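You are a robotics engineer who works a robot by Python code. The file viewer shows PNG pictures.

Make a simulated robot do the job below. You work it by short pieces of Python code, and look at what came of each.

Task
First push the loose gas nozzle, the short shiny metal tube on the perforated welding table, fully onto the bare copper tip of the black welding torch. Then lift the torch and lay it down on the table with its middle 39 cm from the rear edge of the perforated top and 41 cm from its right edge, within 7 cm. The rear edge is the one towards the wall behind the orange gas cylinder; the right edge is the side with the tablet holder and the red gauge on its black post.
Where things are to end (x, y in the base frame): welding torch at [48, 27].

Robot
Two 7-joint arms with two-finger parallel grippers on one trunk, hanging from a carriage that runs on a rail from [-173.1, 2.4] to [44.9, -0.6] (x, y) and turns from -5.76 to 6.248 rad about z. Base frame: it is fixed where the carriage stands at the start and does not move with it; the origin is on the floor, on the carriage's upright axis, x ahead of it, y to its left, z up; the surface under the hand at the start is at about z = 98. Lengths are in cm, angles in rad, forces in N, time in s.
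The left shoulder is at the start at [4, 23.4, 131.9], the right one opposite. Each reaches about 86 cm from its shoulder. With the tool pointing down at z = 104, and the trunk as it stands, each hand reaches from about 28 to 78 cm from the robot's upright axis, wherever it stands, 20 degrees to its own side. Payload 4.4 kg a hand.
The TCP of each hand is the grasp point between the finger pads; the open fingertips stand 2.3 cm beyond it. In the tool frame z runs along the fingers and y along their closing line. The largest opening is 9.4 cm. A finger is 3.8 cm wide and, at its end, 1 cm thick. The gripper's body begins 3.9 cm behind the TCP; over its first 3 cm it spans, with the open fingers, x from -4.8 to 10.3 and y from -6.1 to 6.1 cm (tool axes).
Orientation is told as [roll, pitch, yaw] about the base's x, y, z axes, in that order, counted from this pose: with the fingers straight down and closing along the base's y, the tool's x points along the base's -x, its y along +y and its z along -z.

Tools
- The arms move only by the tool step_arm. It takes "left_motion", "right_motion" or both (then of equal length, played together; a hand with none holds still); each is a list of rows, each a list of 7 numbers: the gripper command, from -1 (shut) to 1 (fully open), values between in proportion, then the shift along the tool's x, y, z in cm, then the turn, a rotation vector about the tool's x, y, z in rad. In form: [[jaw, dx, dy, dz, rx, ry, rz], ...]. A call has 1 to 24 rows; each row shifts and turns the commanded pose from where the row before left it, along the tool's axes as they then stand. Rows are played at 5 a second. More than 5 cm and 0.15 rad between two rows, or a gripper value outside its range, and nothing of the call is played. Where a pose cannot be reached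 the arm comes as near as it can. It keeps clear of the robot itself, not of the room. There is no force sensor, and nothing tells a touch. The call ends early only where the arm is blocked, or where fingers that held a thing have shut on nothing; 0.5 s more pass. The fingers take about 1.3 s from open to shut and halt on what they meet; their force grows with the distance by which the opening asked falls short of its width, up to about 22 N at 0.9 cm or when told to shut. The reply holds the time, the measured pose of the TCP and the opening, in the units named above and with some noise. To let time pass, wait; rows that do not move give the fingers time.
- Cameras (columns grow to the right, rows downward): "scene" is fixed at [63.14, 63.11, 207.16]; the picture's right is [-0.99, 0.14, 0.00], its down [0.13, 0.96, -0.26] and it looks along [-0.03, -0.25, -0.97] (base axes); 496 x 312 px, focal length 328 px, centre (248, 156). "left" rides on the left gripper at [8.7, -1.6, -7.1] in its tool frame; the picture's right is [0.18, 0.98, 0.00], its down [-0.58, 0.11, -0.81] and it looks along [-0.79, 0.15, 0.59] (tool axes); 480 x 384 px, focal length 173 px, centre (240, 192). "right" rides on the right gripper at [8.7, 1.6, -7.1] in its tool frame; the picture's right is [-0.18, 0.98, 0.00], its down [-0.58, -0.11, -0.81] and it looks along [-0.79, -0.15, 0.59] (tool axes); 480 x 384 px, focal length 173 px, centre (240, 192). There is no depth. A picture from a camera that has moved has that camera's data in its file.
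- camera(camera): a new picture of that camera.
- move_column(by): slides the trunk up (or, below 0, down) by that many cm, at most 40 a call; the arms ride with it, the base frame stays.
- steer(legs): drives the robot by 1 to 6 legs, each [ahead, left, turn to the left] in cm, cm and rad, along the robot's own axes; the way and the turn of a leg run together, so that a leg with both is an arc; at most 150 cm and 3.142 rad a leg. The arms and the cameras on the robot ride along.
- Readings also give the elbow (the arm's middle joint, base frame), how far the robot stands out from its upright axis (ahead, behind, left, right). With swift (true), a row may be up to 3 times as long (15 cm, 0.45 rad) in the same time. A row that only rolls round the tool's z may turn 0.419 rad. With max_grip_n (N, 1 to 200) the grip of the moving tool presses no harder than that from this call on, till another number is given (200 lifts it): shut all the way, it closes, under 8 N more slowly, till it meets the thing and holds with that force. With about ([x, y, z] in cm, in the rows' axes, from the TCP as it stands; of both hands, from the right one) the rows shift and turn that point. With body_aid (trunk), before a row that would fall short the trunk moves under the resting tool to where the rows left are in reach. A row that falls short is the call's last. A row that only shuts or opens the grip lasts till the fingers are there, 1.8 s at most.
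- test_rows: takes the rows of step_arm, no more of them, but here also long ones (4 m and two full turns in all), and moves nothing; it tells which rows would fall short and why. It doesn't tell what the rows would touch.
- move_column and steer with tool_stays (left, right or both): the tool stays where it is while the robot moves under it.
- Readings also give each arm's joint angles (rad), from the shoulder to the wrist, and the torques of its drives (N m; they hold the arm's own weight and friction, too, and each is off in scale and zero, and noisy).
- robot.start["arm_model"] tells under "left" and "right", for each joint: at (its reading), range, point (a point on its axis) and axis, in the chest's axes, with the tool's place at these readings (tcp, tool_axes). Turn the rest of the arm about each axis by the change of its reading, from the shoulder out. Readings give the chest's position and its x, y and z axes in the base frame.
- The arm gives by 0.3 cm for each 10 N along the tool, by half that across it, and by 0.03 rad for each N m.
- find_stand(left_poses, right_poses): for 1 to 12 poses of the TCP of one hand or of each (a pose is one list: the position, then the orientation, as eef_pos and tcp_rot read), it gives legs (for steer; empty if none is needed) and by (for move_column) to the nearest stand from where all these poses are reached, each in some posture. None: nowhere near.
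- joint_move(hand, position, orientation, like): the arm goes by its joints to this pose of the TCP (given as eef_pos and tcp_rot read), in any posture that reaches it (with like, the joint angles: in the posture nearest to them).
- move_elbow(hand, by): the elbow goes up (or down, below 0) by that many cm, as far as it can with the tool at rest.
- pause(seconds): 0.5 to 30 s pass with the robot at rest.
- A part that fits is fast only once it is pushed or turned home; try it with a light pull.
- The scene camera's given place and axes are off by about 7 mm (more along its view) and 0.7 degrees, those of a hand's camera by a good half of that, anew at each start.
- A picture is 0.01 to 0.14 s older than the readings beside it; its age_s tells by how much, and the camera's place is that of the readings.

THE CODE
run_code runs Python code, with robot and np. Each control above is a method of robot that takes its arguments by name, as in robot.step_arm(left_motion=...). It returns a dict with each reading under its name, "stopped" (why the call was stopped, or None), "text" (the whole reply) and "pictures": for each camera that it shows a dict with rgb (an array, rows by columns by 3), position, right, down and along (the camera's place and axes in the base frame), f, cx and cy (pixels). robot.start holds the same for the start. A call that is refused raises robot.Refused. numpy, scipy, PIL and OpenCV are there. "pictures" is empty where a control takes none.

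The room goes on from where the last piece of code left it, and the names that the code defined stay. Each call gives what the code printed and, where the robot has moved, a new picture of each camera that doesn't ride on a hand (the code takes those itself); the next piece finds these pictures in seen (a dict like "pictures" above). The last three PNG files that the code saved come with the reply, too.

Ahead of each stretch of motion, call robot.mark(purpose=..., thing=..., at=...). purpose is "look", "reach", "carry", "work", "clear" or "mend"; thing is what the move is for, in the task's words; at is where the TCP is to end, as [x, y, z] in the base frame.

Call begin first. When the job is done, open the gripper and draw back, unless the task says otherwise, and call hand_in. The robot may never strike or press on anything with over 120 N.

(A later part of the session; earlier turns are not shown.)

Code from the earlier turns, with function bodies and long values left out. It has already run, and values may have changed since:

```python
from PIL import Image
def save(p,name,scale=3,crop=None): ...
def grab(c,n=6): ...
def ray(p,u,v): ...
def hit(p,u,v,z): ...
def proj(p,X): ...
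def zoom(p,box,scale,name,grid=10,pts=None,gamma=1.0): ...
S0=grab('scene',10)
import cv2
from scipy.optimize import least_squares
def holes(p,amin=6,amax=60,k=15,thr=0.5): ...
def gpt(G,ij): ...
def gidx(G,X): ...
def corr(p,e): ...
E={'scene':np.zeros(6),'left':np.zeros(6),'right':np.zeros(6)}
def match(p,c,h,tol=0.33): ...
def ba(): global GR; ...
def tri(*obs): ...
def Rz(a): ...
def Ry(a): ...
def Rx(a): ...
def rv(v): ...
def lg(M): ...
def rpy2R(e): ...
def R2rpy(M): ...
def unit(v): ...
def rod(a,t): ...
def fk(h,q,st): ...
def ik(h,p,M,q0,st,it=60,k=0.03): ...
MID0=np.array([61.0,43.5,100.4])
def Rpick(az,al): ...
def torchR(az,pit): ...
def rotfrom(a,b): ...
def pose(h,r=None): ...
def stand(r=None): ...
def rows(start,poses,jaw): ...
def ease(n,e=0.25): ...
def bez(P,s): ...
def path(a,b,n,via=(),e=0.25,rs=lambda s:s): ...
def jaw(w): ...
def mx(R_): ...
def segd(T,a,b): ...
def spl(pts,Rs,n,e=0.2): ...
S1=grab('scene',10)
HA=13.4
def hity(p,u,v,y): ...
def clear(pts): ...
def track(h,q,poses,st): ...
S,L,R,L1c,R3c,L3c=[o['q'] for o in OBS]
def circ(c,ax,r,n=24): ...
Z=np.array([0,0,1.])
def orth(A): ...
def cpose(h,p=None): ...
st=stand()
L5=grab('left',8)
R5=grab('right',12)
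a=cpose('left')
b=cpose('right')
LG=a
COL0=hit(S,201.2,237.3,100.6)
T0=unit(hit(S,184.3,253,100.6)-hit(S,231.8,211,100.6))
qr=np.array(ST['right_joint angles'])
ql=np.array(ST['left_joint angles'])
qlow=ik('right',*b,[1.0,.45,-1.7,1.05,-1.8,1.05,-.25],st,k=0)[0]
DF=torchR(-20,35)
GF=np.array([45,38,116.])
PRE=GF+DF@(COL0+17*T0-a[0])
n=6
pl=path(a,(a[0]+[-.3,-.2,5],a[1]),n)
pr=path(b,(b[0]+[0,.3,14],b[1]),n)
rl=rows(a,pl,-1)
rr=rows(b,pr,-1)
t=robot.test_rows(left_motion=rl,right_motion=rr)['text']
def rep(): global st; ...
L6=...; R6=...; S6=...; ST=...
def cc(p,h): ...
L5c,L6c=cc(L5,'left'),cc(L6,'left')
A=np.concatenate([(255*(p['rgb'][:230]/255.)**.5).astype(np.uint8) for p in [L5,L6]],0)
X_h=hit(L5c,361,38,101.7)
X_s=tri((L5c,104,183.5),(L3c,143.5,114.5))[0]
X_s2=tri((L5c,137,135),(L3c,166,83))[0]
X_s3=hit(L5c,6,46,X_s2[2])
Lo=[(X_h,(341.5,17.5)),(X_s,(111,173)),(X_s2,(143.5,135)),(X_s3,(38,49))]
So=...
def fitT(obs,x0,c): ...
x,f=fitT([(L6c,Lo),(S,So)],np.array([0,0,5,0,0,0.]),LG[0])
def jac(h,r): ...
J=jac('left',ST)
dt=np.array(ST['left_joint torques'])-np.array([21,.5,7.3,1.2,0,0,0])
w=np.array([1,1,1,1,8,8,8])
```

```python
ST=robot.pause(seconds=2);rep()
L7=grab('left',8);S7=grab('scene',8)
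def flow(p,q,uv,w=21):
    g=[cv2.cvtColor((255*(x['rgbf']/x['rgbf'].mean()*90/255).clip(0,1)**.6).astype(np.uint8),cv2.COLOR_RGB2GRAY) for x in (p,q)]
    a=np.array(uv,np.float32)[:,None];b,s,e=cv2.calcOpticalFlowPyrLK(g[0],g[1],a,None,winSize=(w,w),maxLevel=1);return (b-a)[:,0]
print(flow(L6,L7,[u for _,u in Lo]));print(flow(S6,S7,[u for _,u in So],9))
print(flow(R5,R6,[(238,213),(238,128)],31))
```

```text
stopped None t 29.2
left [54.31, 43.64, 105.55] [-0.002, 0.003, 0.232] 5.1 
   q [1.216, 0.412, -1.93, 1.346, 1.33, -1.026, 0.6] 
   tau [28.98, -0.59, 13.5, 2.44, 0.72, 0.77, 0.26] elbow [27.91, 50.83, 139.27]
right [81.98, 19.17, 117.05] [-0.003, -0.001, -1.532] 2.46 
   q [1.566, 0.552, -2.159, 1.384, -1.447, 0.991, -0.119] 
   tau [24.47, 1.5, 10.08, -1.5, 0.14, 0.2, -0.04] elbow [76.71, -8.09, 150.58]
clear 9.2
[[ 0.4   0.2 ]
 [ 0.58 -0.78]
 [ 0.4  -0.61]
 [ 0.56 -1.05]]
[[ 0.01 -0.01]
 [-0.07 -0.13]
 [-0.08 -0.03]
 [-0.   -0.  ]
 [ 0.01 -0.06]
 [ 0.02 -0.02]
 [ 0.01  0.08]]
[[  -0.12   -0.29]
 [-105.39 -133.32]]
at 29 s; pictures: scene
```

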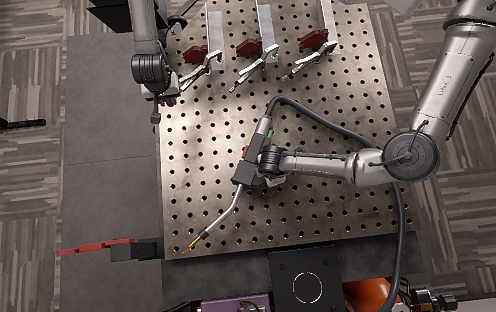

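```python
a=cpose('left');b=cpose('right')
Dn=rv(x[3:]);tn=Dn@T0;coln=Dn@(COL0-LG[0])+LG[0]+x[:3]
DF=torchR(-20,38)@rv(T0*np.radians(2));DD=DF@Dn.T;GF=np.array([45,37.5,113.]);tF=DF@T0
colF=GF+DD@(coln-a[0]);MF=rotfrom(b[1][:,2],-tF)@b[1];PRE=colF+17*tF
V1=PRE+2.5*tF+5*unit(np.cross(tF,np.cross(tF,Z)))
print(colF,tF,PRE,V1,'tail',GF+DF@(np.array([51.4,24,100.3])-LG[0]))
n=18
pl=path(a,(GF,DD@a[1]),n,e=.3);pr=path(b,(V1,MF),n,via=[b[0]+[1,1,14]],e=.3)
rl=rows(a,pl,-1);rr=rows(b,pr,-1);print(mx(rl),mx(rr))
print(track('right',np.array(ST['right_joint angles']),pr,st),track('left',np.array(ST['left_joint angles']),pl,st)[0])
t=robot.test_rows(left_motion=rl,right_motion=rr)['text'];print(t)
if 'every row' in t:
    robot.mark(purpose='carry',thing='gas nozzle',at=[float(x) for x in PRE])
    ST=robot.step_arm(left_motion=rl,right_motion=rr);rep()
    L8=grab('left',8);R8=grab('right',12);S8=grab('scene',12);save(L8,'a.png',2);save(R8,'b.png',2.5);save(S8,'c.png',3)
```

```text
[ 65.91  30.13 130.16] [ 0.74 -0.27  0.62] [ 78.47  25.47 140.63] [ 83.2   23.71 138.23] tail [ 30.16  27.53 103.77]
(np.float64(0.95), np.float64(0.077)) (np.float64(1.79), np.float64(0.064))
(array([ 1.56,  0.55, -1.71,  0.93, -0.59,  1.61, -0.58]), array([[ 35.5 , -10.22, 152.81],
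       [ 40.17, -15.83, 152.81],
       [ 51.3 , -14.26, 152.7 ],
       [ 76.81,  -7.55, 151.99],
       [ 84.56,   0.02, 150.95],
       [ 95.16,  19.25, 148.2 ],
       [ 91.1 ,  20.76, 144.81]]), {'clr': np.float64(9.2), 'end': np.float64(12.4), 'err': np.float64(0.0), 'mar': np.float64(0.4)}) [ 1.3   0.8  -2.07  2.03  0.68 -0.6   0.24]
every row is in reach
stopped None t 33.2
left [44.96, 37.38, 113.05] [0.224, -0.483, -0.724] 5.95 
   q [1.276, 0.81, -2.037, 2.051, 0.644, -0.653, 0.312] 
   tau [23.67, 1.76, 12.92, 4.99, -2.07, 1.54, -1.62] elbow [14.51, 56.45, 143.13]
right [83.09, 23.7, 138.21] [-0.863, 0.3, -1.678] 2.46 
   q [1.562, 0.557, -1.71, 0.942, -0.6, 1.604, -0.569] 
   tau [26.69, 2.28, 10.42, -0.37, 1.07, 0.19, 0.0] elbow [76.77, -7.53, 151.7]
clear 12.5
at 33 s; pictures: scene, a.png, b.png, c.png
```

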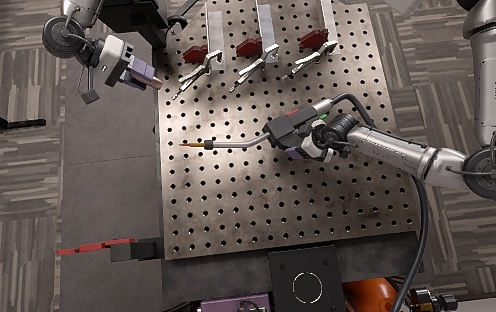

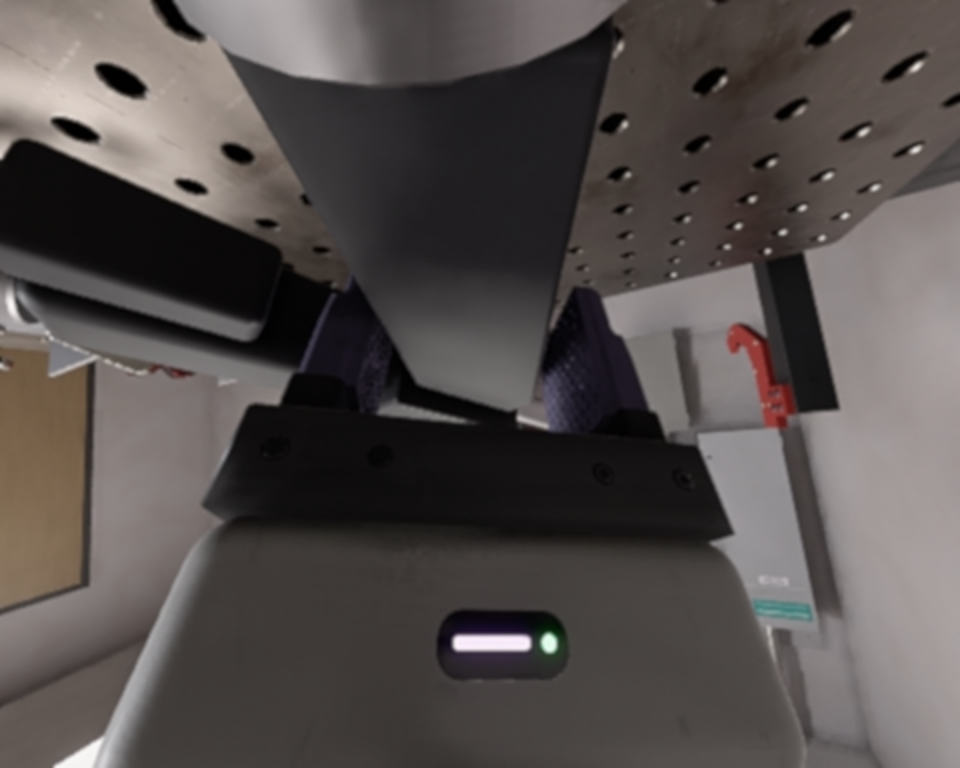

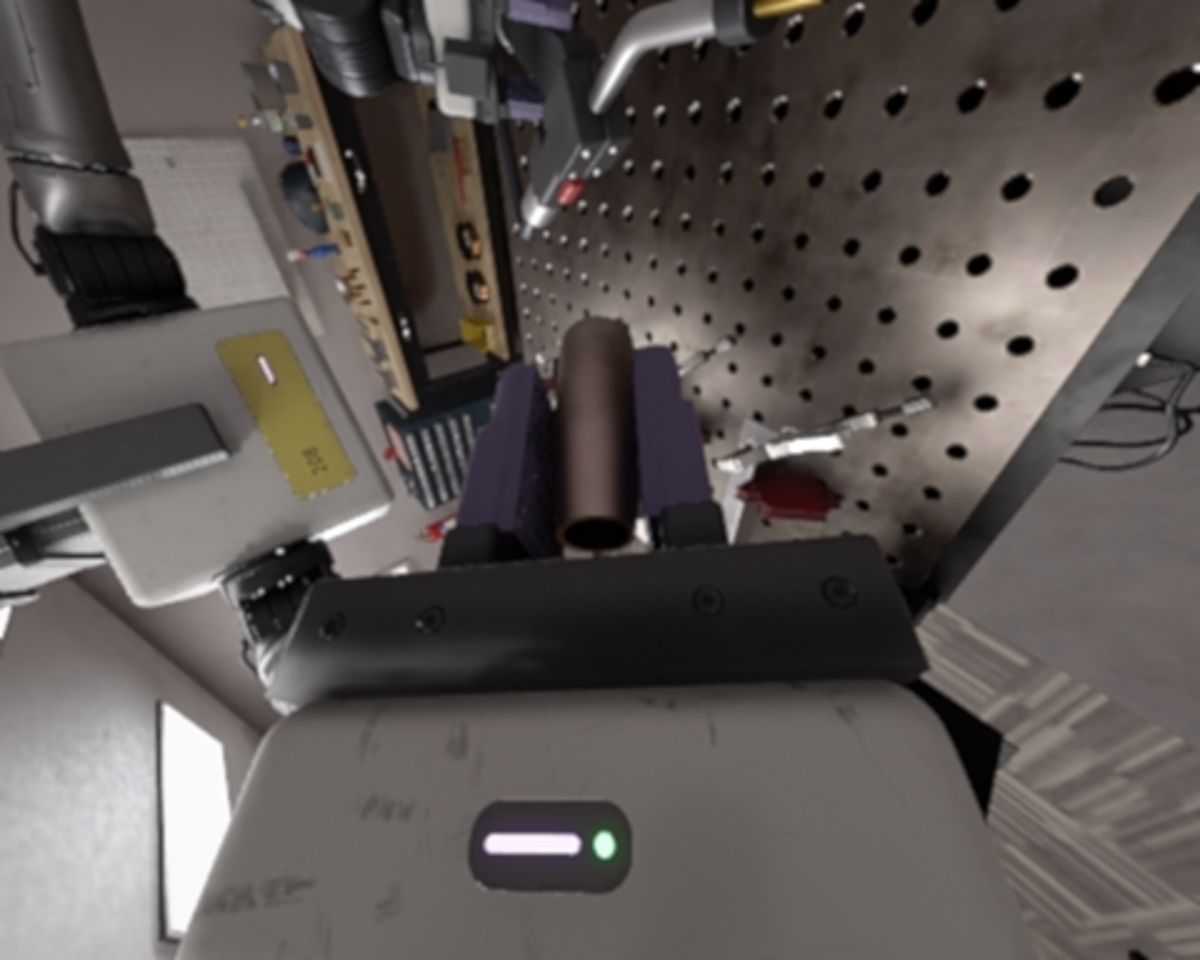

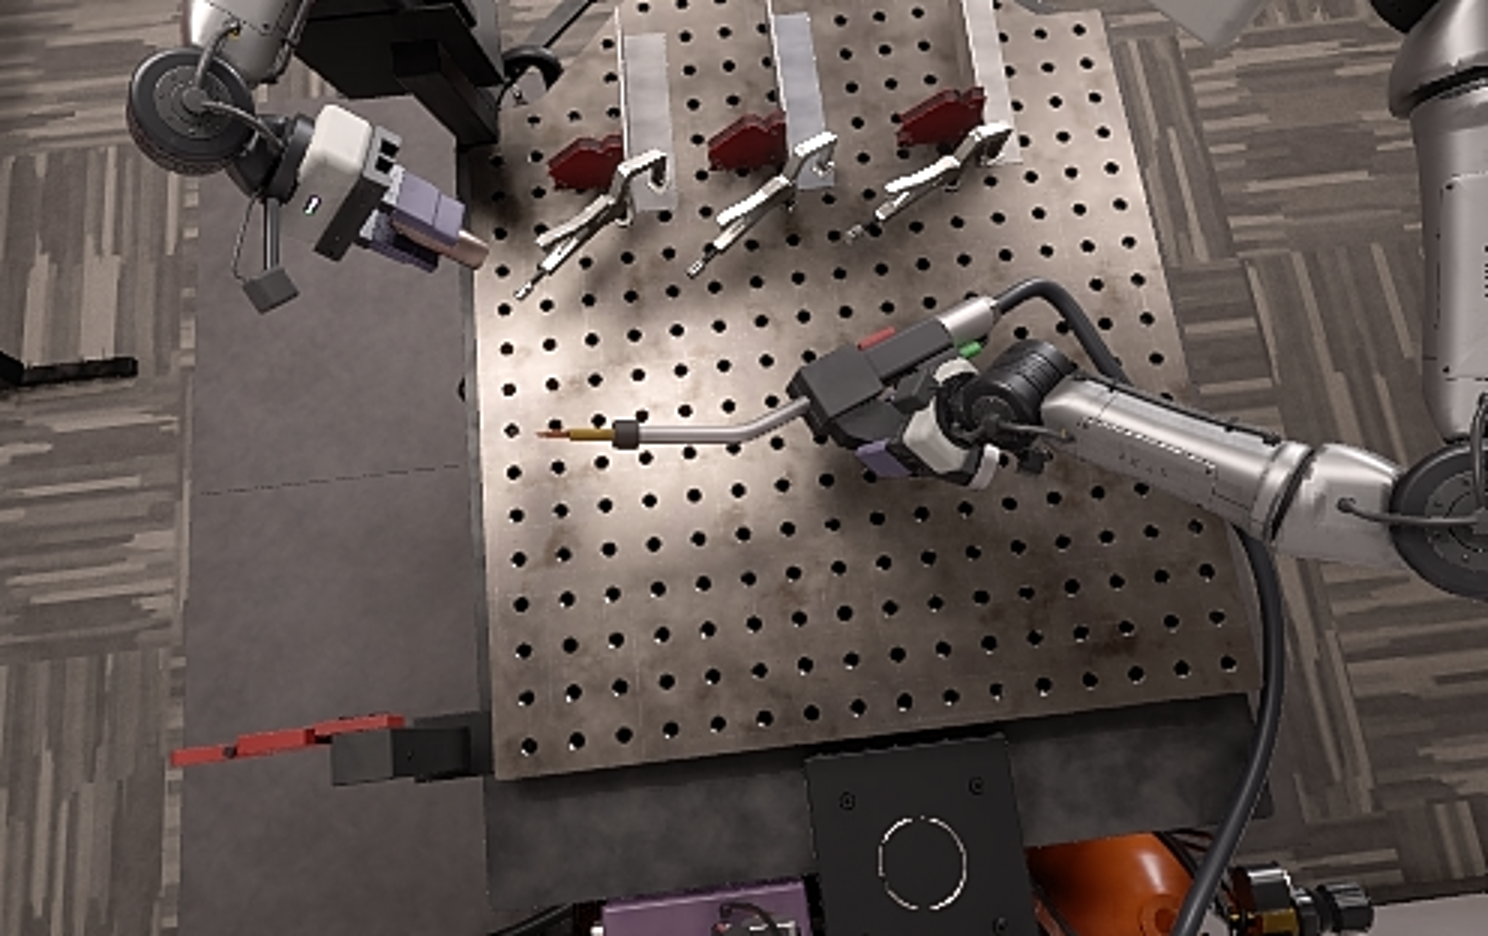

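```python
zoom(S8,(165,80,385,175),7,'a.png',gamma=.7)
zoom(R8,(180,0,350,110),8,'b.png',gamma=.6)
zoom(L8,(0,0,360,230),4,'c.png',gamma=.5,grid=20)
J=jac('left',ST);print(J.T)
```

```text
[[ 0.31  0.25  0.38  0.64 -0.77  0.  ]
 [-0.24  0.42 -0.03  0.22  0.19  0.96]
 [ 0.35  0.05  0.33 -0.04 -0.98  0.2 ]
 [-0.11 -0.43  0.16 -0.64 -0.13 -0.76]
 [-0.07 -0.06 -0.03 -0.66  0.6   0.46]
 [ 0.07 -0.13  0.06 -0.75 -0.58 -0.33]
 [ 0.    0.    0.   -0.49  0.13  0.86]]
at 33 s; pictures: a.png, b.png, c.png
```

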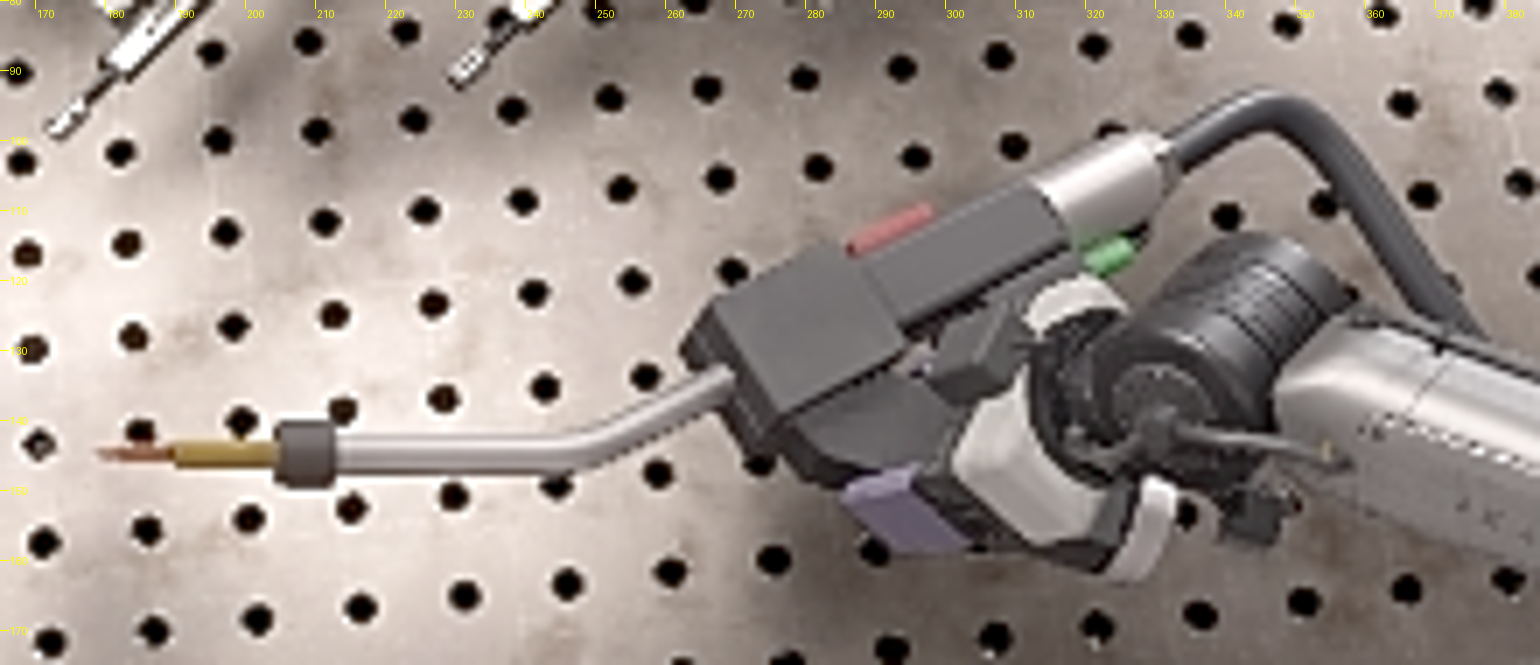

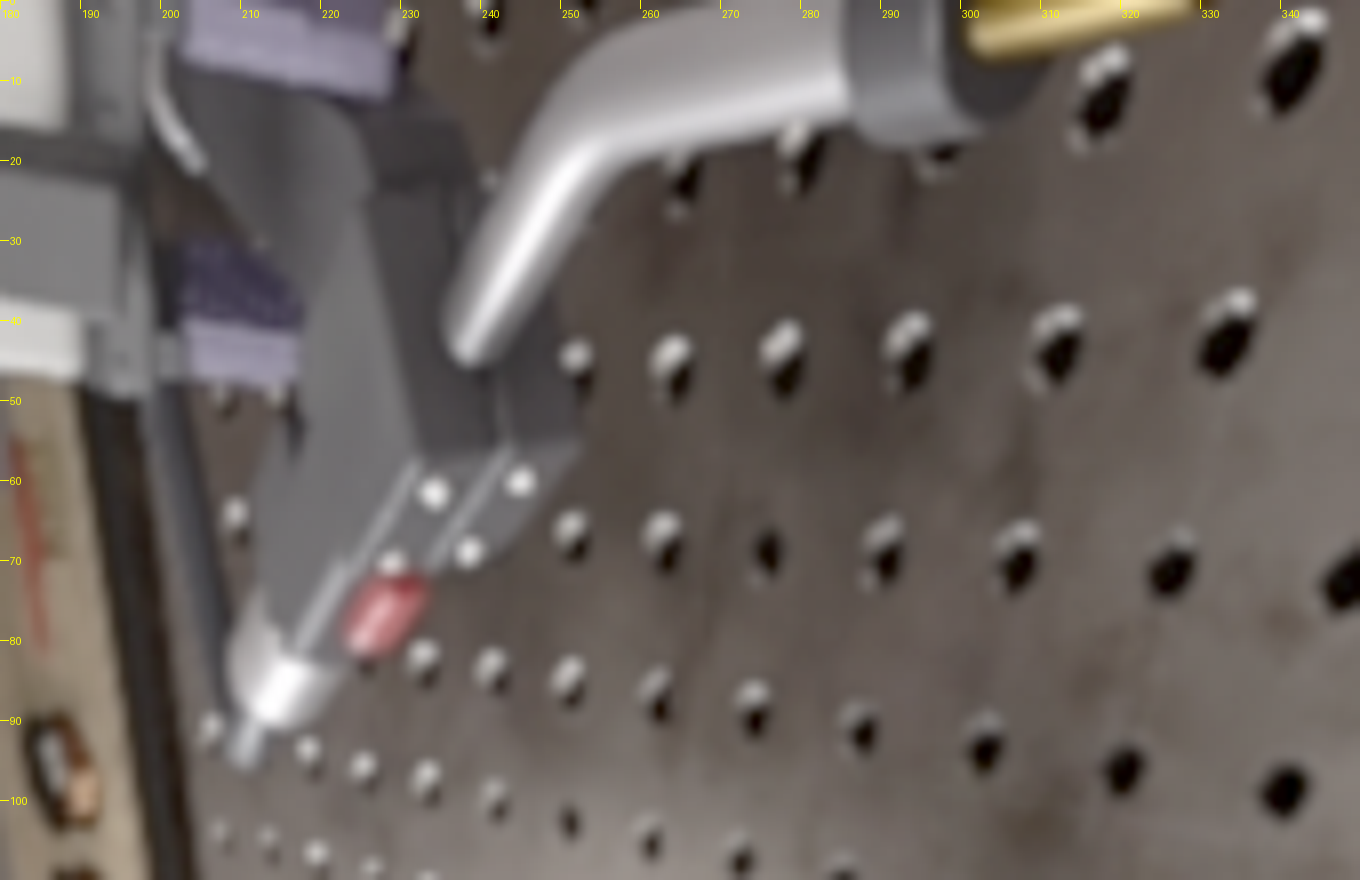

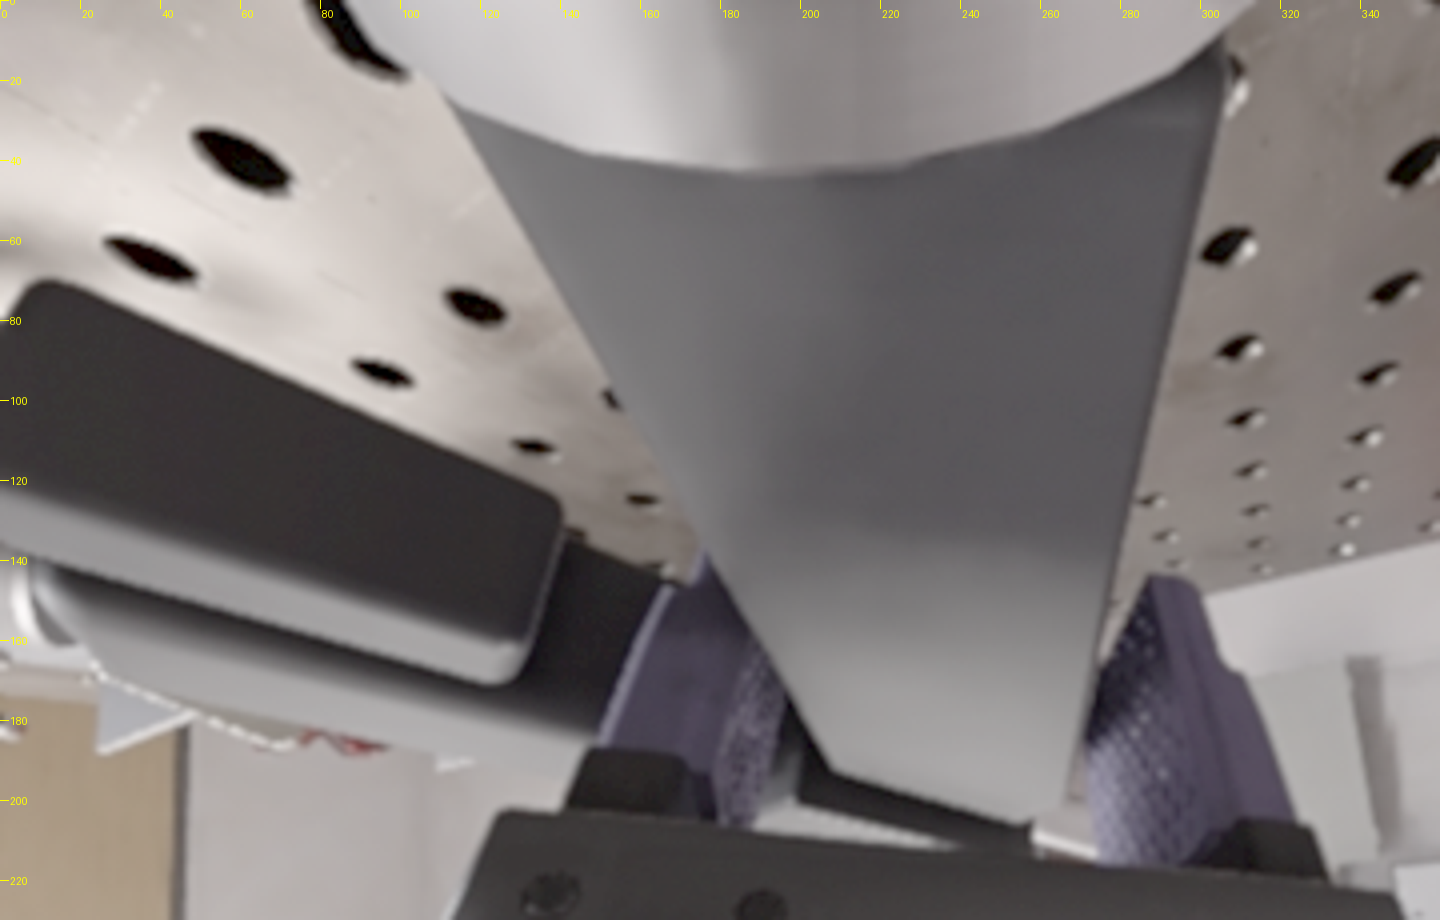

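```python
TM=dict(tip=hit(S,184.3,253,100.6),brass=hit(S,190.6,246.6,100.6),col=COL0,colb=hit(S,207.3,232.4,100.6),bend=hit(S,231.8,211,100.6),
 A=hit(S,239.3,164.8,102.7),B=hit(S,256,171.3,102.7),C=hit(S,248.7,189.5,102.9),D=hit(S,232,183,103),tail=hit(S,267,121,100.3),
 apex=np.array([58.3,42.4,102.0]),sub=X_s,sub2=X_s2,sub3=X_s3,hend=X_h,neck=hit(S,240,187.5,100.5),cap=np.array([45.05,41.6,100.25]),mid=MID0,grip=LG[0])
L8c,R8c=cc(L8,'left'),cc(R8,'right')
def ob(**k): return [(TM[n],uv) for n,uv in k.items()]
obs=[(S,ob(tip=(179,144.8),brass=(189.8,144.8),col=(204.6,144.8),bend=(247,145),A=(283,114),B=(293.8,130.7),C=(276.3,139.7),D=(266.3,123.3),tail=(332,103))),
 (R8c,ob(bend=(253.5,12.5),D=(232,57.5),C=(225.5,24),tail=(211,92))),
 (L8c,ob(apex=(207,192.5),sub2=(140,126),sub3=(10,69),B=(199.5,201)))]
x8,f=fitT(obs,np.r_[GF-LG[0],lg(torchR(-8,15))],LG[0]);print(f.reshape(-1,2).T)
def TW(x,n): return rv(x[3:])@((TM[n] if isinstance(n,str) else n)-LG[0])+LG[0]+x[:3]
def trep(x):
    D=rv(x[3:]);t=D@T0;print('az,pitch',np.degrees([np.arctan2(t[1],t[0]),np.arcsin(t[2])]),'roll',np.degrees(np.arcsin((D@np.cross(Z,T0))[2])).round(1))
    for n in ['tip','col','mid','tail','cap','grip']: print(' ',n,TW(x,n))
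    p,M=cpose('left');print('in hand: shift',M.T@(TW(x,'grip')-p),'rot(tool axes, deg)',np.degrees(lg(M.T@D@LG[1])))
trep(x8)
print([ (k,v) for k,v in TM.items()])
dt=np.array(ST['left_joint torques'])-np.array([17,0,8,0.5,-.5,.4,0]);w=np.array([1,1,1,1,5,5,8])
print(np.linalg.lstsq(J.T*w[:,None],dt*w,rcond=None)[0])
```

```text
[[-0.07 -0.98 -0.3   0.7   0.73  0.17  0.96  0.76 -2.64  0.67 -0.99 -0.94  3.54  1.6  -2.34 -0.31  1.19]
 [-0.21 -0.71 -0.42  0.62  0.43 -0.14 -0.77 -0.81  0.82 -1.25  0.69  1.94 -6.51 -0.12 -0.89  1.99 -1.72]]
az,pitch [-3.77 15.25] roll 3.9
  tip [ 78.7   35.53 120.58]
  col [ 72.08  35.79 118.76]
  mid [ 49.65  33.08 112.19]
  tail [ 31.73  23.56 106.6 ]
  cap [ 36.29  41.34 108.8 ]
  grip [ 44.99  37.14 111.32]
in hand: shift [ 0.76 -0.39  1.46] rot(tool axes, deg) [ -2.46  17.43 -12.51]
[('tip', array([ 83.4 ,  63.96, 100.6 ])), ('brass', array([ 81.32,  62.32, 100.6 ])), ('col', array([ 77.81,  59.96, 100.6 ])), ('colb', array([ 75.78,  58.73, 100.6 ])), ('bend', array([ 67.43,  53.15, 100.6 ])), ('A', array([ 63.24,  39.03, 102.7 ])), ('B', array([ 58.19,  41.85, 102.7 ])), ('C', array([ 61.27,  47.39, 102.9 ])), ('D', array([ 66.25,  44.67, 103.  ])), ('tail', array([ 52.  ,  24.48, 100.3 ])), ('apex', array([ 58.3,  42.4, 102. ])), ('sub', array([ 56.28,  36.61, 101.92])), ('sub2', array([54.52, 37.5 , 99.31])), ('sub3', array([52.06, 32.8 , 99.31])), ('hend', array([ 46.28,  43.96, 101.7 ])), ('neck', array([ 63.94,  46.02, 100.5 ])), ('cap', array([ 45.05,  41.6 , 100.25])), ('mid', array([ 61. ,  43.5, 100.4])), ('grip', array([ 54.77,  43.83, 100.58]))]
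[-10.46   3.52  22.42   0.14  -0.97  -1.64]
at 33 s; pictures: none, as the robot has not moved
```

```python
A=np.concatenate([(255*(p['rgb'][70:312,260:470]/255.)**.6).astype(np.uint8) for p in [S0,S8]],1)
Image.fromarray(A).resize((A.shape[1]*4,A.shape[0]*4),Image.BICUBIC).save('a.png')
A=np.concatenate([(255*(p['rgb'][70:312,260:470]/255.)**.6).astype(np.uint8) for p in [S1,S7]],1)
Image.fromarray(A).resize((A.shape[1]*4,A.shape[0]*4),Image.BICUBIC).save('b.png')
def dense(pl,n=30):
    pl=np.array(pl,float);return np.concatenate([np.linspace(a,b,n) for a,b in zip(pl,pl[1:])])
def epi(p,uv,q,pl):
    c=[tri((p,*uv),(q,*w)) for w in dense(pl)];k=int(np.argmin([e[0] for _,e in c]));return c[k][0],c[k][1],dense(pl)[k]
c0=[(268,119),(272,106),(281,100),(300,109),(345,132),(370,146),(385,162),(393,175)]
for uv in [(110,113),(85,98),(66,78),(60,50),(66,20),(76,0)]: print(uv,*epi(L,uv,S,c0))
c8=[(332,103),(340,97),(347,95),(354,100),(372,126),(395,150),(417,180),(424,210)]
for uv in [(206,75),(202,55),(200,42)]: print(uv,*epi(R8c,uv,S,c8))
```

```text
(110, 113) [ 33.82  40.99 126.4 ] [0.01, 0.01] [352.76 136.34]
(85, 98) [ 36.11  36.53 121.71] [0.01, 0.01] [335.69 127.24]
(66, 78) [ 40.94  26.45 110.08] [0.0, 0.0] [304.66 111.38]
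(60, 50) [44.81 14.04 92.55] [0.04, 0.04] [281. 100.]
(66, 20) [39.16 19.35 94.93] [0.0, 0.0] [299.34 108.69]
(76, 0) [43.    2.86 63.22] [0.0, 0.0] [275.41 103.72]
(206, 75) [ 20.35  25.94 102.76] [0.04, 0.04] [361.45 110.76]
(202, 55) [ 16.81  32.14 101.32] [0.04, 0.04] [374.38 128.48]
(200, 42) [13.18 36.13 99.4 ] [0.02, 0.02] [385.48 140.07]
at 33 s; pictures: a.png, b.png
```

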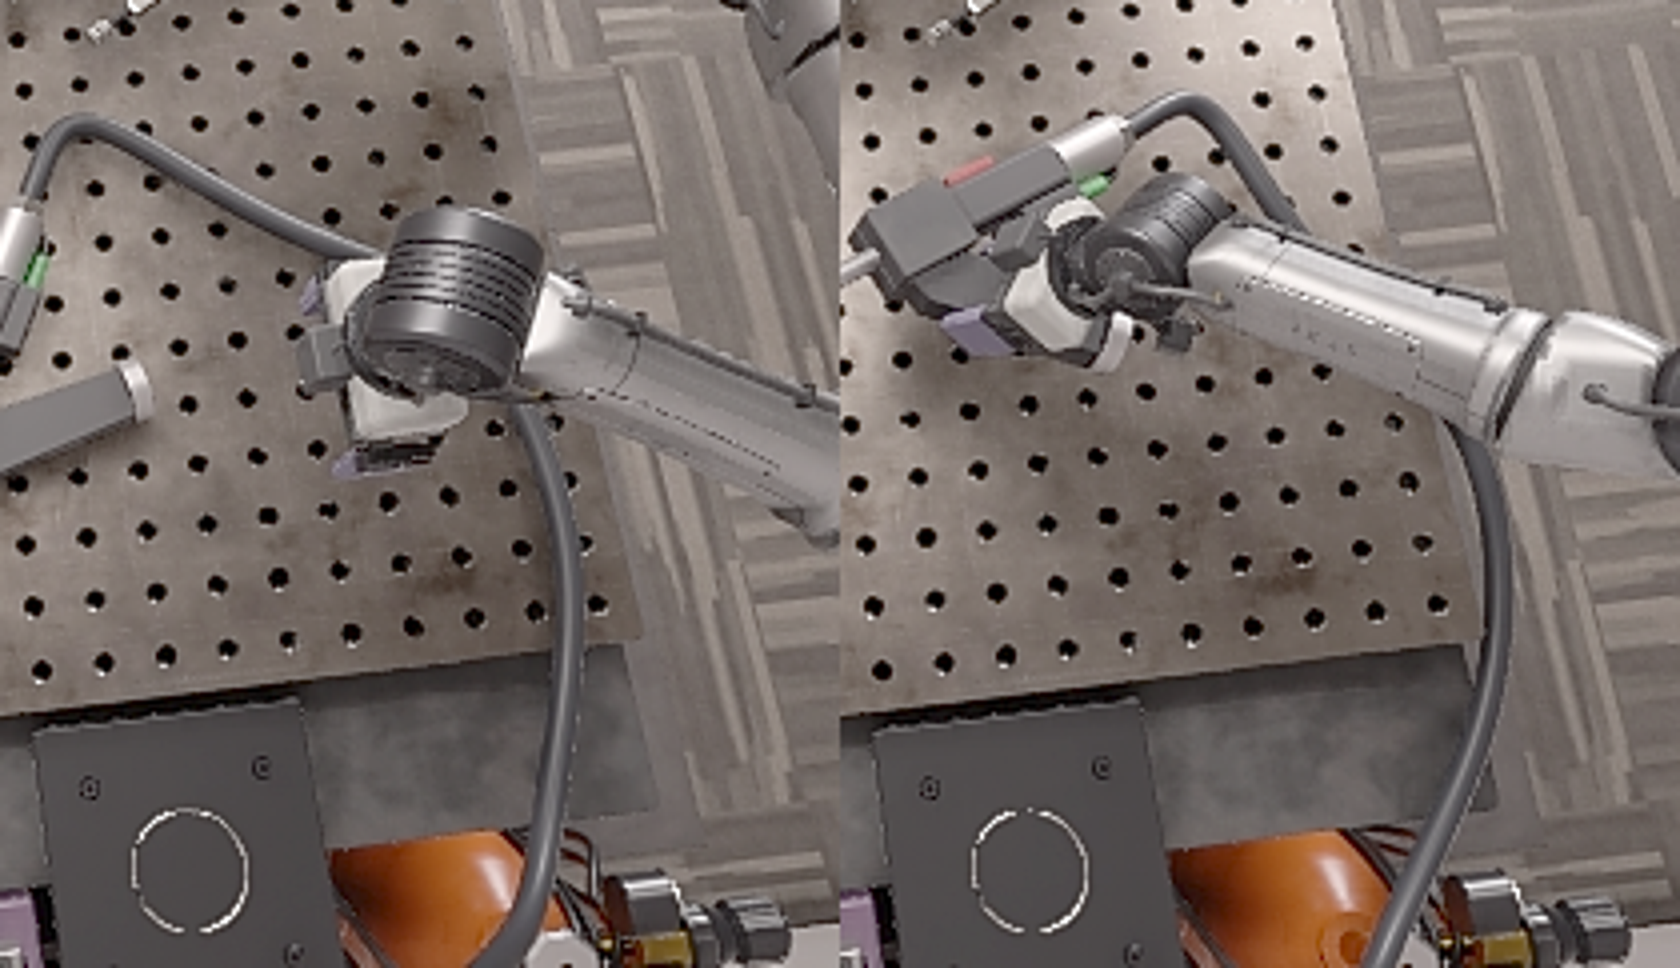

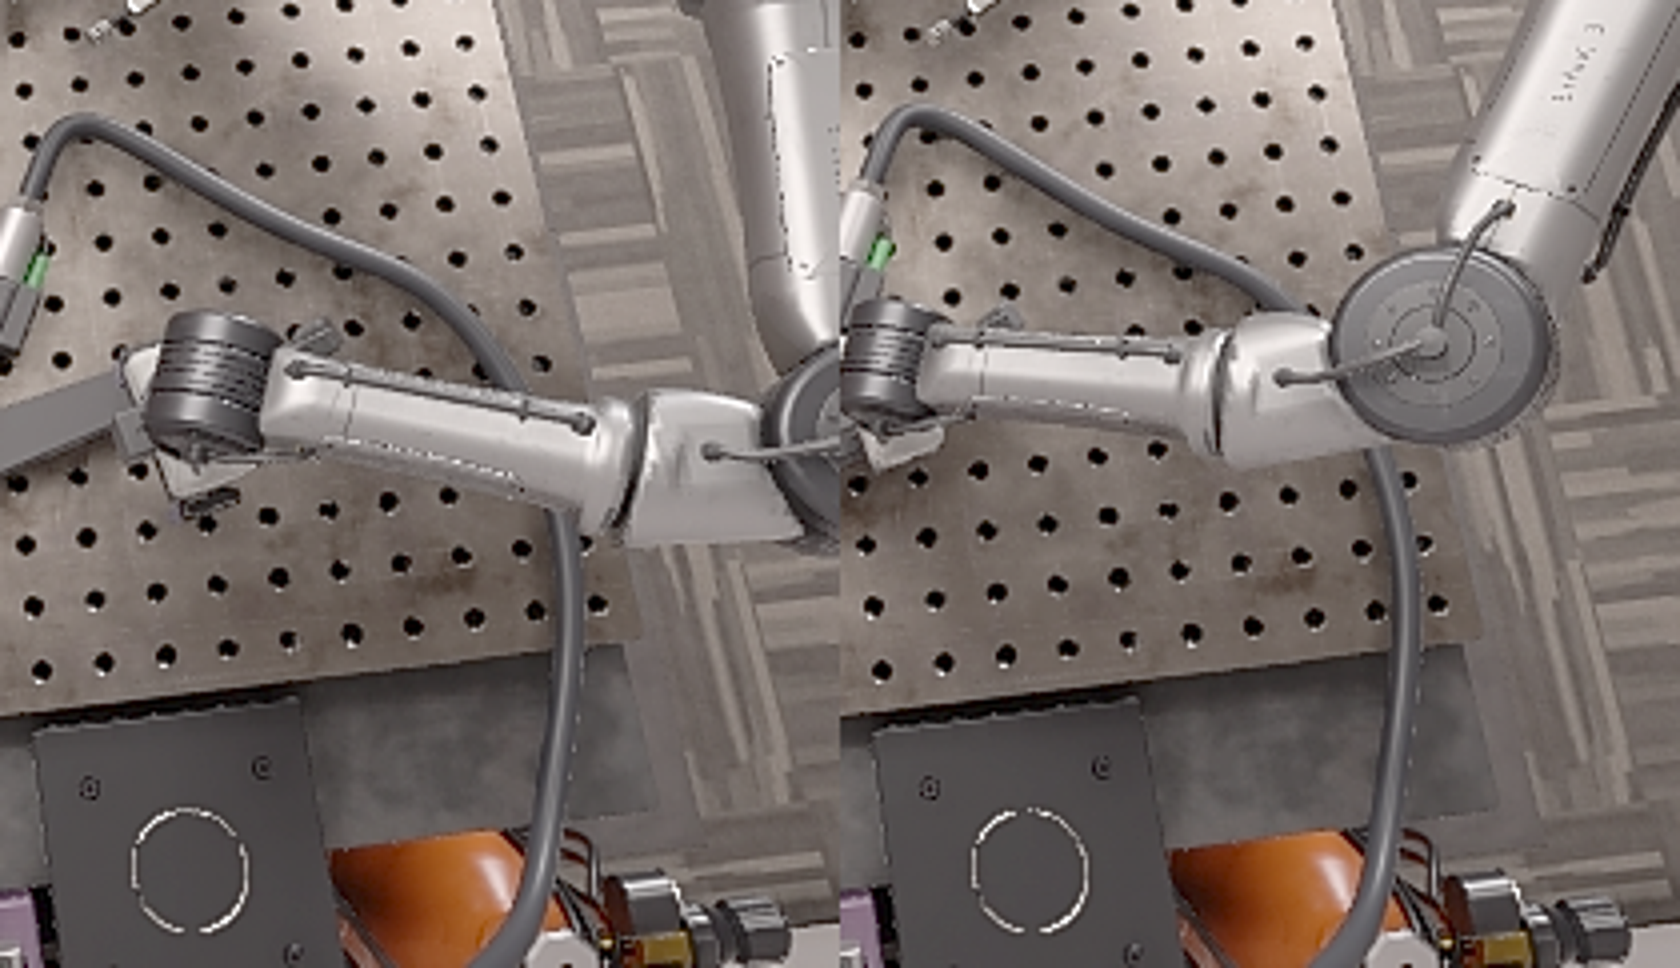

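```python
a=cpose('left')
D8=rv(x8[3:]);sh=a[1].T@(TW(x8,'grip')-a[0])
Dt=torchR(8,2);Mh=Dt@LG[1]@rv(np.radians([0,-17,3]))
gt=np.array([57.5,36,100.4])+Dt@(LG[0]-MID0)+[0,0,3.2];ph=gt-Mh@sh
print(ph,R2rpy(Mh))
pl=path(a,(ph,Mh),10,via=[[a[0][0]+2,a[0][1],ph[2]+1]],e=.3)
rl=rows(a,pl,-1);print(mx(rl))
for p,M in pl:
    Q=M@a[1].T;print([round(float((p+Q@(TW(x8,n)-a[0]))[2]),1) for n in ['tail','cap','tip','grip']],end=' ')
t=robot.test_rows(left_motion=rl)['text'];print(t)
if 'every row' in t:
    robot.mark(purpose='mend',thing='welding torch',at=[float(v) for v in ph-[0,0,3]])
    ST=robot.step_arm(left_motion=rl);rep()
    L9=grab('left',8);R9=grab('right',8);S9=grab('scene',10);zoom(L9,(0,0,400,230),3,'a.png',gamma=.5,grid=20);zoom(R9,(180,0,350,110),7,'b.png',gamma=.6);zoom(S9,(150,80,370,200),7,'c.png',gamma=.7)
```

```text
[ 52.4   39.34 105.25] [ 0.03 -0.33 -0.28]
(np.float64(1.57), np.float64(0.055))
[106.2, 108.3, 119.8, 110.8] [105.5, 107.4, 118.1, 109.8] [104.6, 106.2, 115.7, 108.3] [103.9, 105.2, 113.5, 107.1] [103.3, 104.4, 111.4, 106.0] [102.9, 103.7, 109.5, 105.1] [102.6, 103.3, 107.8, 104.4] [102.6, 103.1, 106.2, 103.9] [102.6, 103.0, 105.3, 103.7] [102.7, 103.0, 104.9, 103.6] every row is in reach
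stopped None t 35.5
left [52.58, 39.05, 105.24] [0.042, -0.331, -0.334] 5.14 
   q [1.208, 0.524, -2.016, 1.616, 0.956, -0.689, 0.408] 
   tau [25.93, -1.25, 13.38, 3.02, -0.63, 1.43, -0.5] elbow [23.63, 52.72, 139.66]
right [83.06, 23.75, 138.23] [-0.864, 0.302, -1.679] 2.46 
   q [1.562, 0.559, -1.71, 0.944, -0.602, 1.604, -0.571] 
   tau [25.9, 1.06, 9.87, -0.91, 0.85, 0.22, 0.01] elbow [76.83, -7.63, 152.07]
clear 12.5
at 36 s; pictures: scene, a.png, b.png, c.png
```

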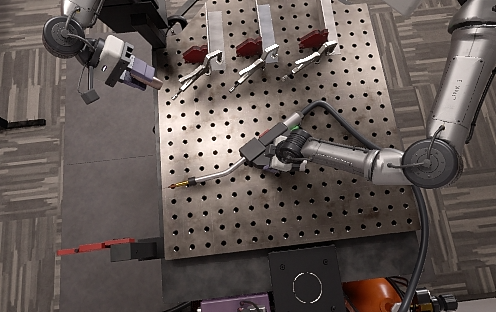

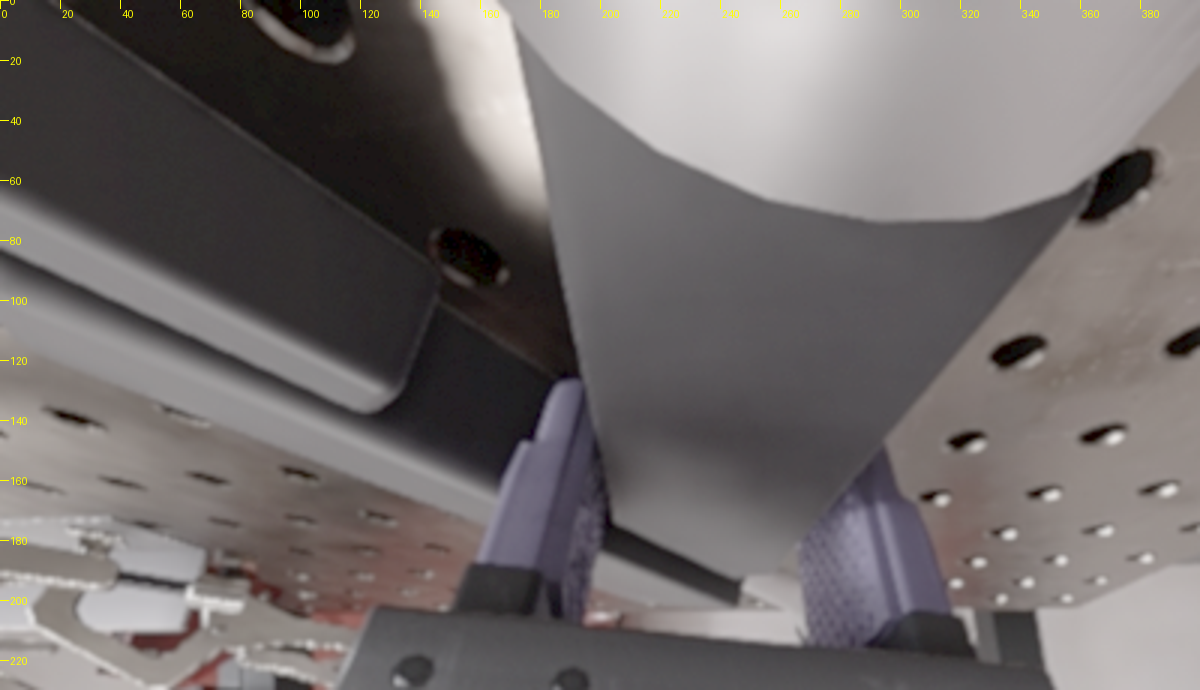

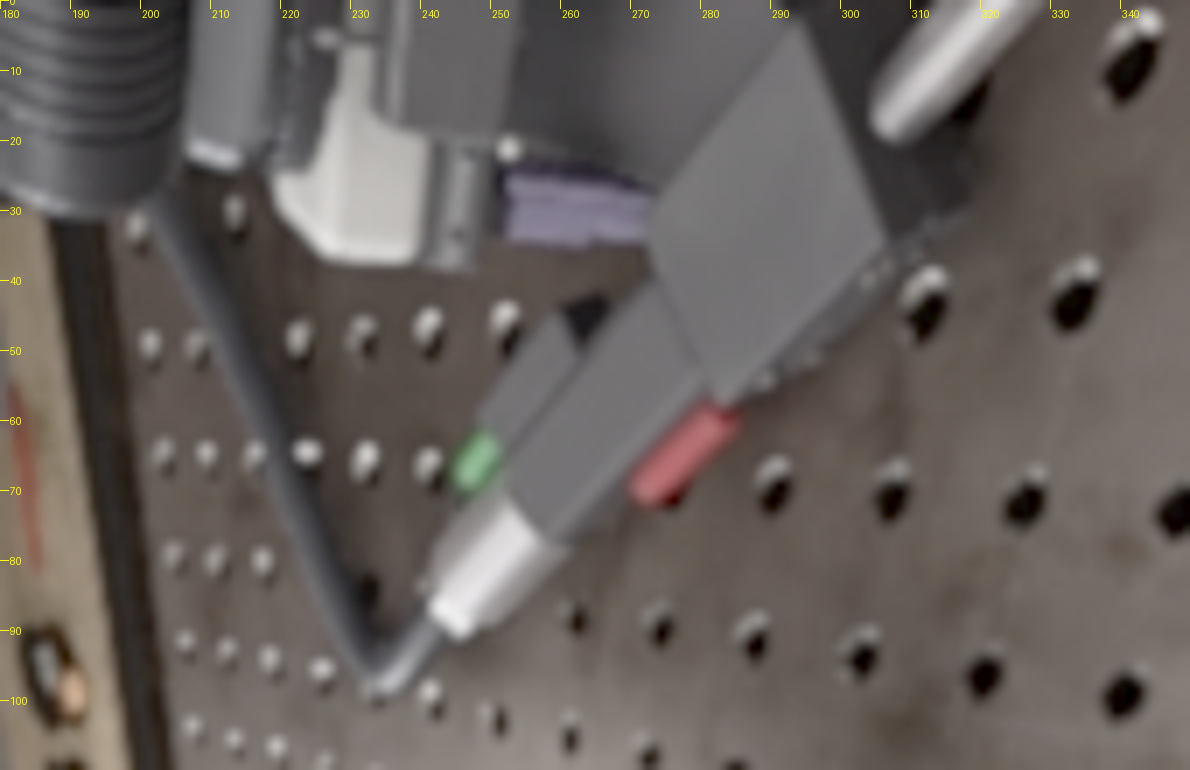

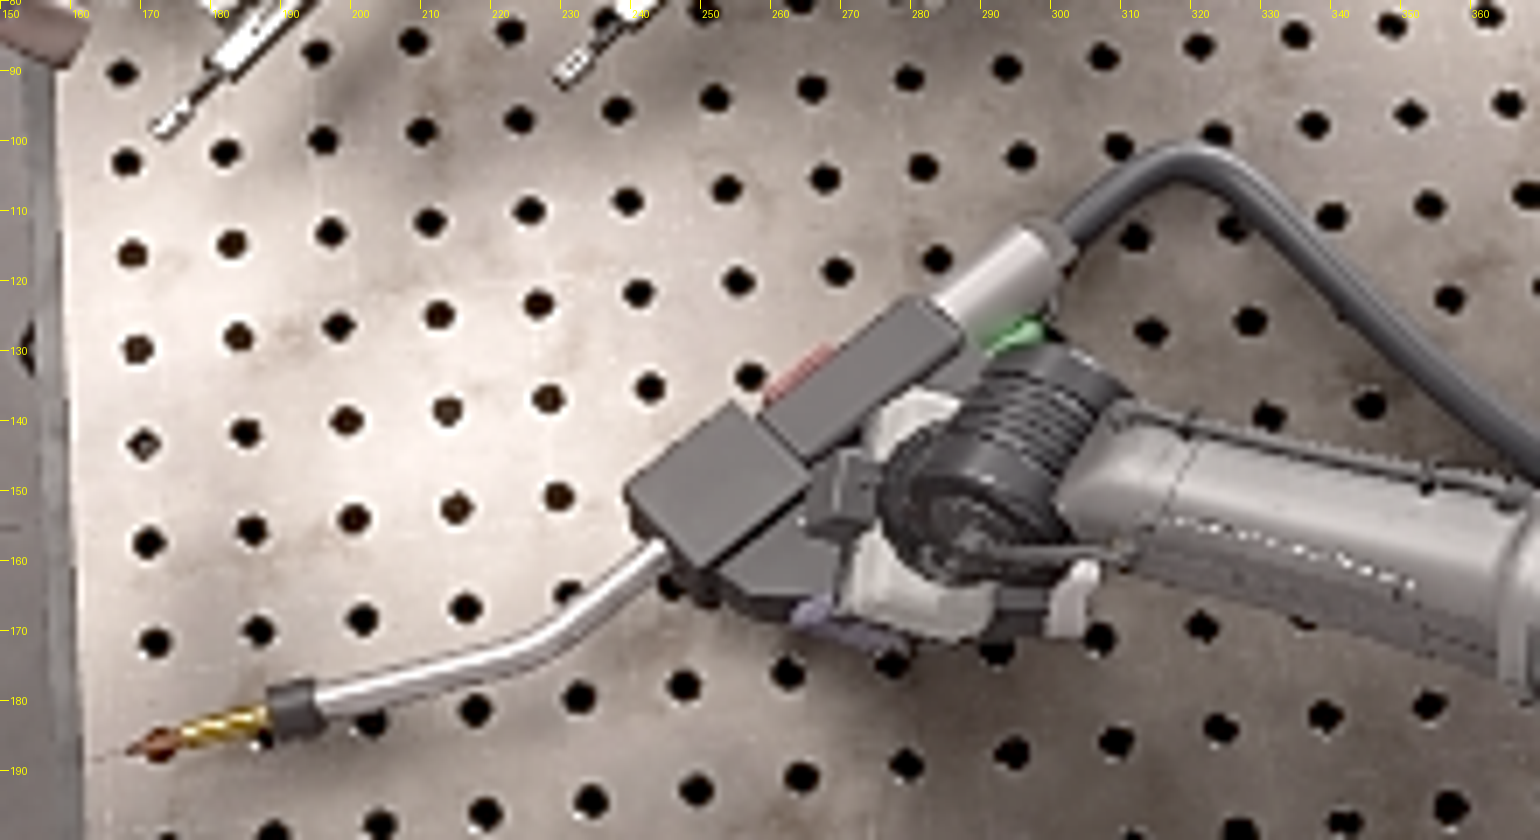

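```python
L9c,R9c=cc(L9,'left'),cc(R9,'right')
obs=[(S,ob(tip=(168.3,187.2),brass=(176.3,185.3),col=(188.5,182.3),bend=(225.5,173),A=(254.7,137.5),B=(265.5,148.8),C=(250,161.5),D=(239.3,150),tail=(302,114.5))),
 (R9c,ob(D=(306.5,34),C=(293,4),A=(283,56.5),B=(272,32),tail=(243,89))),
 (L9c,ob(apex=(204,174),sub2=(146,90),sub=(123,138)))]
x9,f=fitT(obs,np.r_[gt-LG[0],lg(Dt)],LG[0]);print(f.reshape(-1,2).T);trep(x9)
print(tri((S,254.7,137.5),(R9c,283,56.5)),tri((S,250,161.5),(R9c,293,4)),tri((S,239.3,150),(R9c,306.5,34)),tri((S,302,114.5),(R9c,243,89)))
```

```text
[[-0.24 -0.26  0.38  1.14 -0.45  0.15  0.39 -0.11 -1.37 -1.4   0.5   0.72  0.67  2.01  1.73 -1.25 -0.88]
 [ 0.42 -0.14 -0.14  0.73  0.18  0.73 -0.28 -0.86  0.43  1.07  0.    0.61 -1.21 -3.99 -1.4   1.29  0.12]]
az,pitch [ 5.66 -2.46] roll 11.1
  tip [ 86.81  43.22 101.42]
  col [ 79.99  42.37 101.68]
  mid [ 57.33  36.02 101.67]
  tail [ 40.26  23.79 100.28]
  cap [ 42.48  41.84 103.56]
  grip [ 52.07  39.17 102.79]
in hand: shift [ 1.19 -0.13  2.27] rot(tool axes, deg) [-7.61 25.59 -1.8 ]
(array([ 57.14,  30.74, 103.17]), [0.06, 0.06]) (array([ 59.7 ,  38.83, 104.81]), [0.09, 0.09]) (array([ 62.64,  34.26, 103.19]), [0.0, 0.0]) (array([ 39.63,  23.12, 100.32]), [0.56, 0.56])
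at 36 s; pictures: none, as the robot has not moved
```

```python
a=cpose('left')
# handle rolls down about the line tail - box edge that lies on the table
g9=TW(x9,'grip');dn=np.array([-.2,.45,100.55-g9[2]])
pl=path(a,(a[0]+dn,a[1]),4);rl=rows(a,pl,-1)+[[jaw(6.2),0,0,0,0,0,0]]
robot.mark(purpose='mend',thing='welding torch',at=[float(v) for v in g9+dn])
ST=robot.step_arm(left_motion=rl);rep()
L10=grab('left',8);R10=grab('right',8);S10=grab('scene',12);zoom(L10,(0,0,400,230),3,'a.png',gamma=.5,grid=20);zoom(R10,(180,0,350,110),7,'b.png',gamma=.6);zoom(S10,(150,80,370,200),7,'c.png',gamma=.7)
```

```text
stopped None t 37.1
left [52.48, 39.45, 103.12] [0.035, -0.336, -0.35] 6.24 
   q [1.171, 0.508, -2.021, 1.55, 0.981, -0.639, 0.347] 
   tau [20.16, 2.17, 7.65, 0.46, -0.42, 0.31, -0.04] elbow [24.14, 52.24, 138.18]
right [83.22, 23.82, 138.28] [-0.864, 0.302, -1.679] 2.46 
   q [1.562, 0.557, -1.71, 0.942, -0.602, 1.602, -0.571] 
   tau [27.31, 1.56, 10.09, 0.01, 1.01, 0.27, 0.15] elbow [76.83, -7.63, 152.07]
clear 12.4
at 37 s; pictures: scene, a.png, b.png, c.png
```

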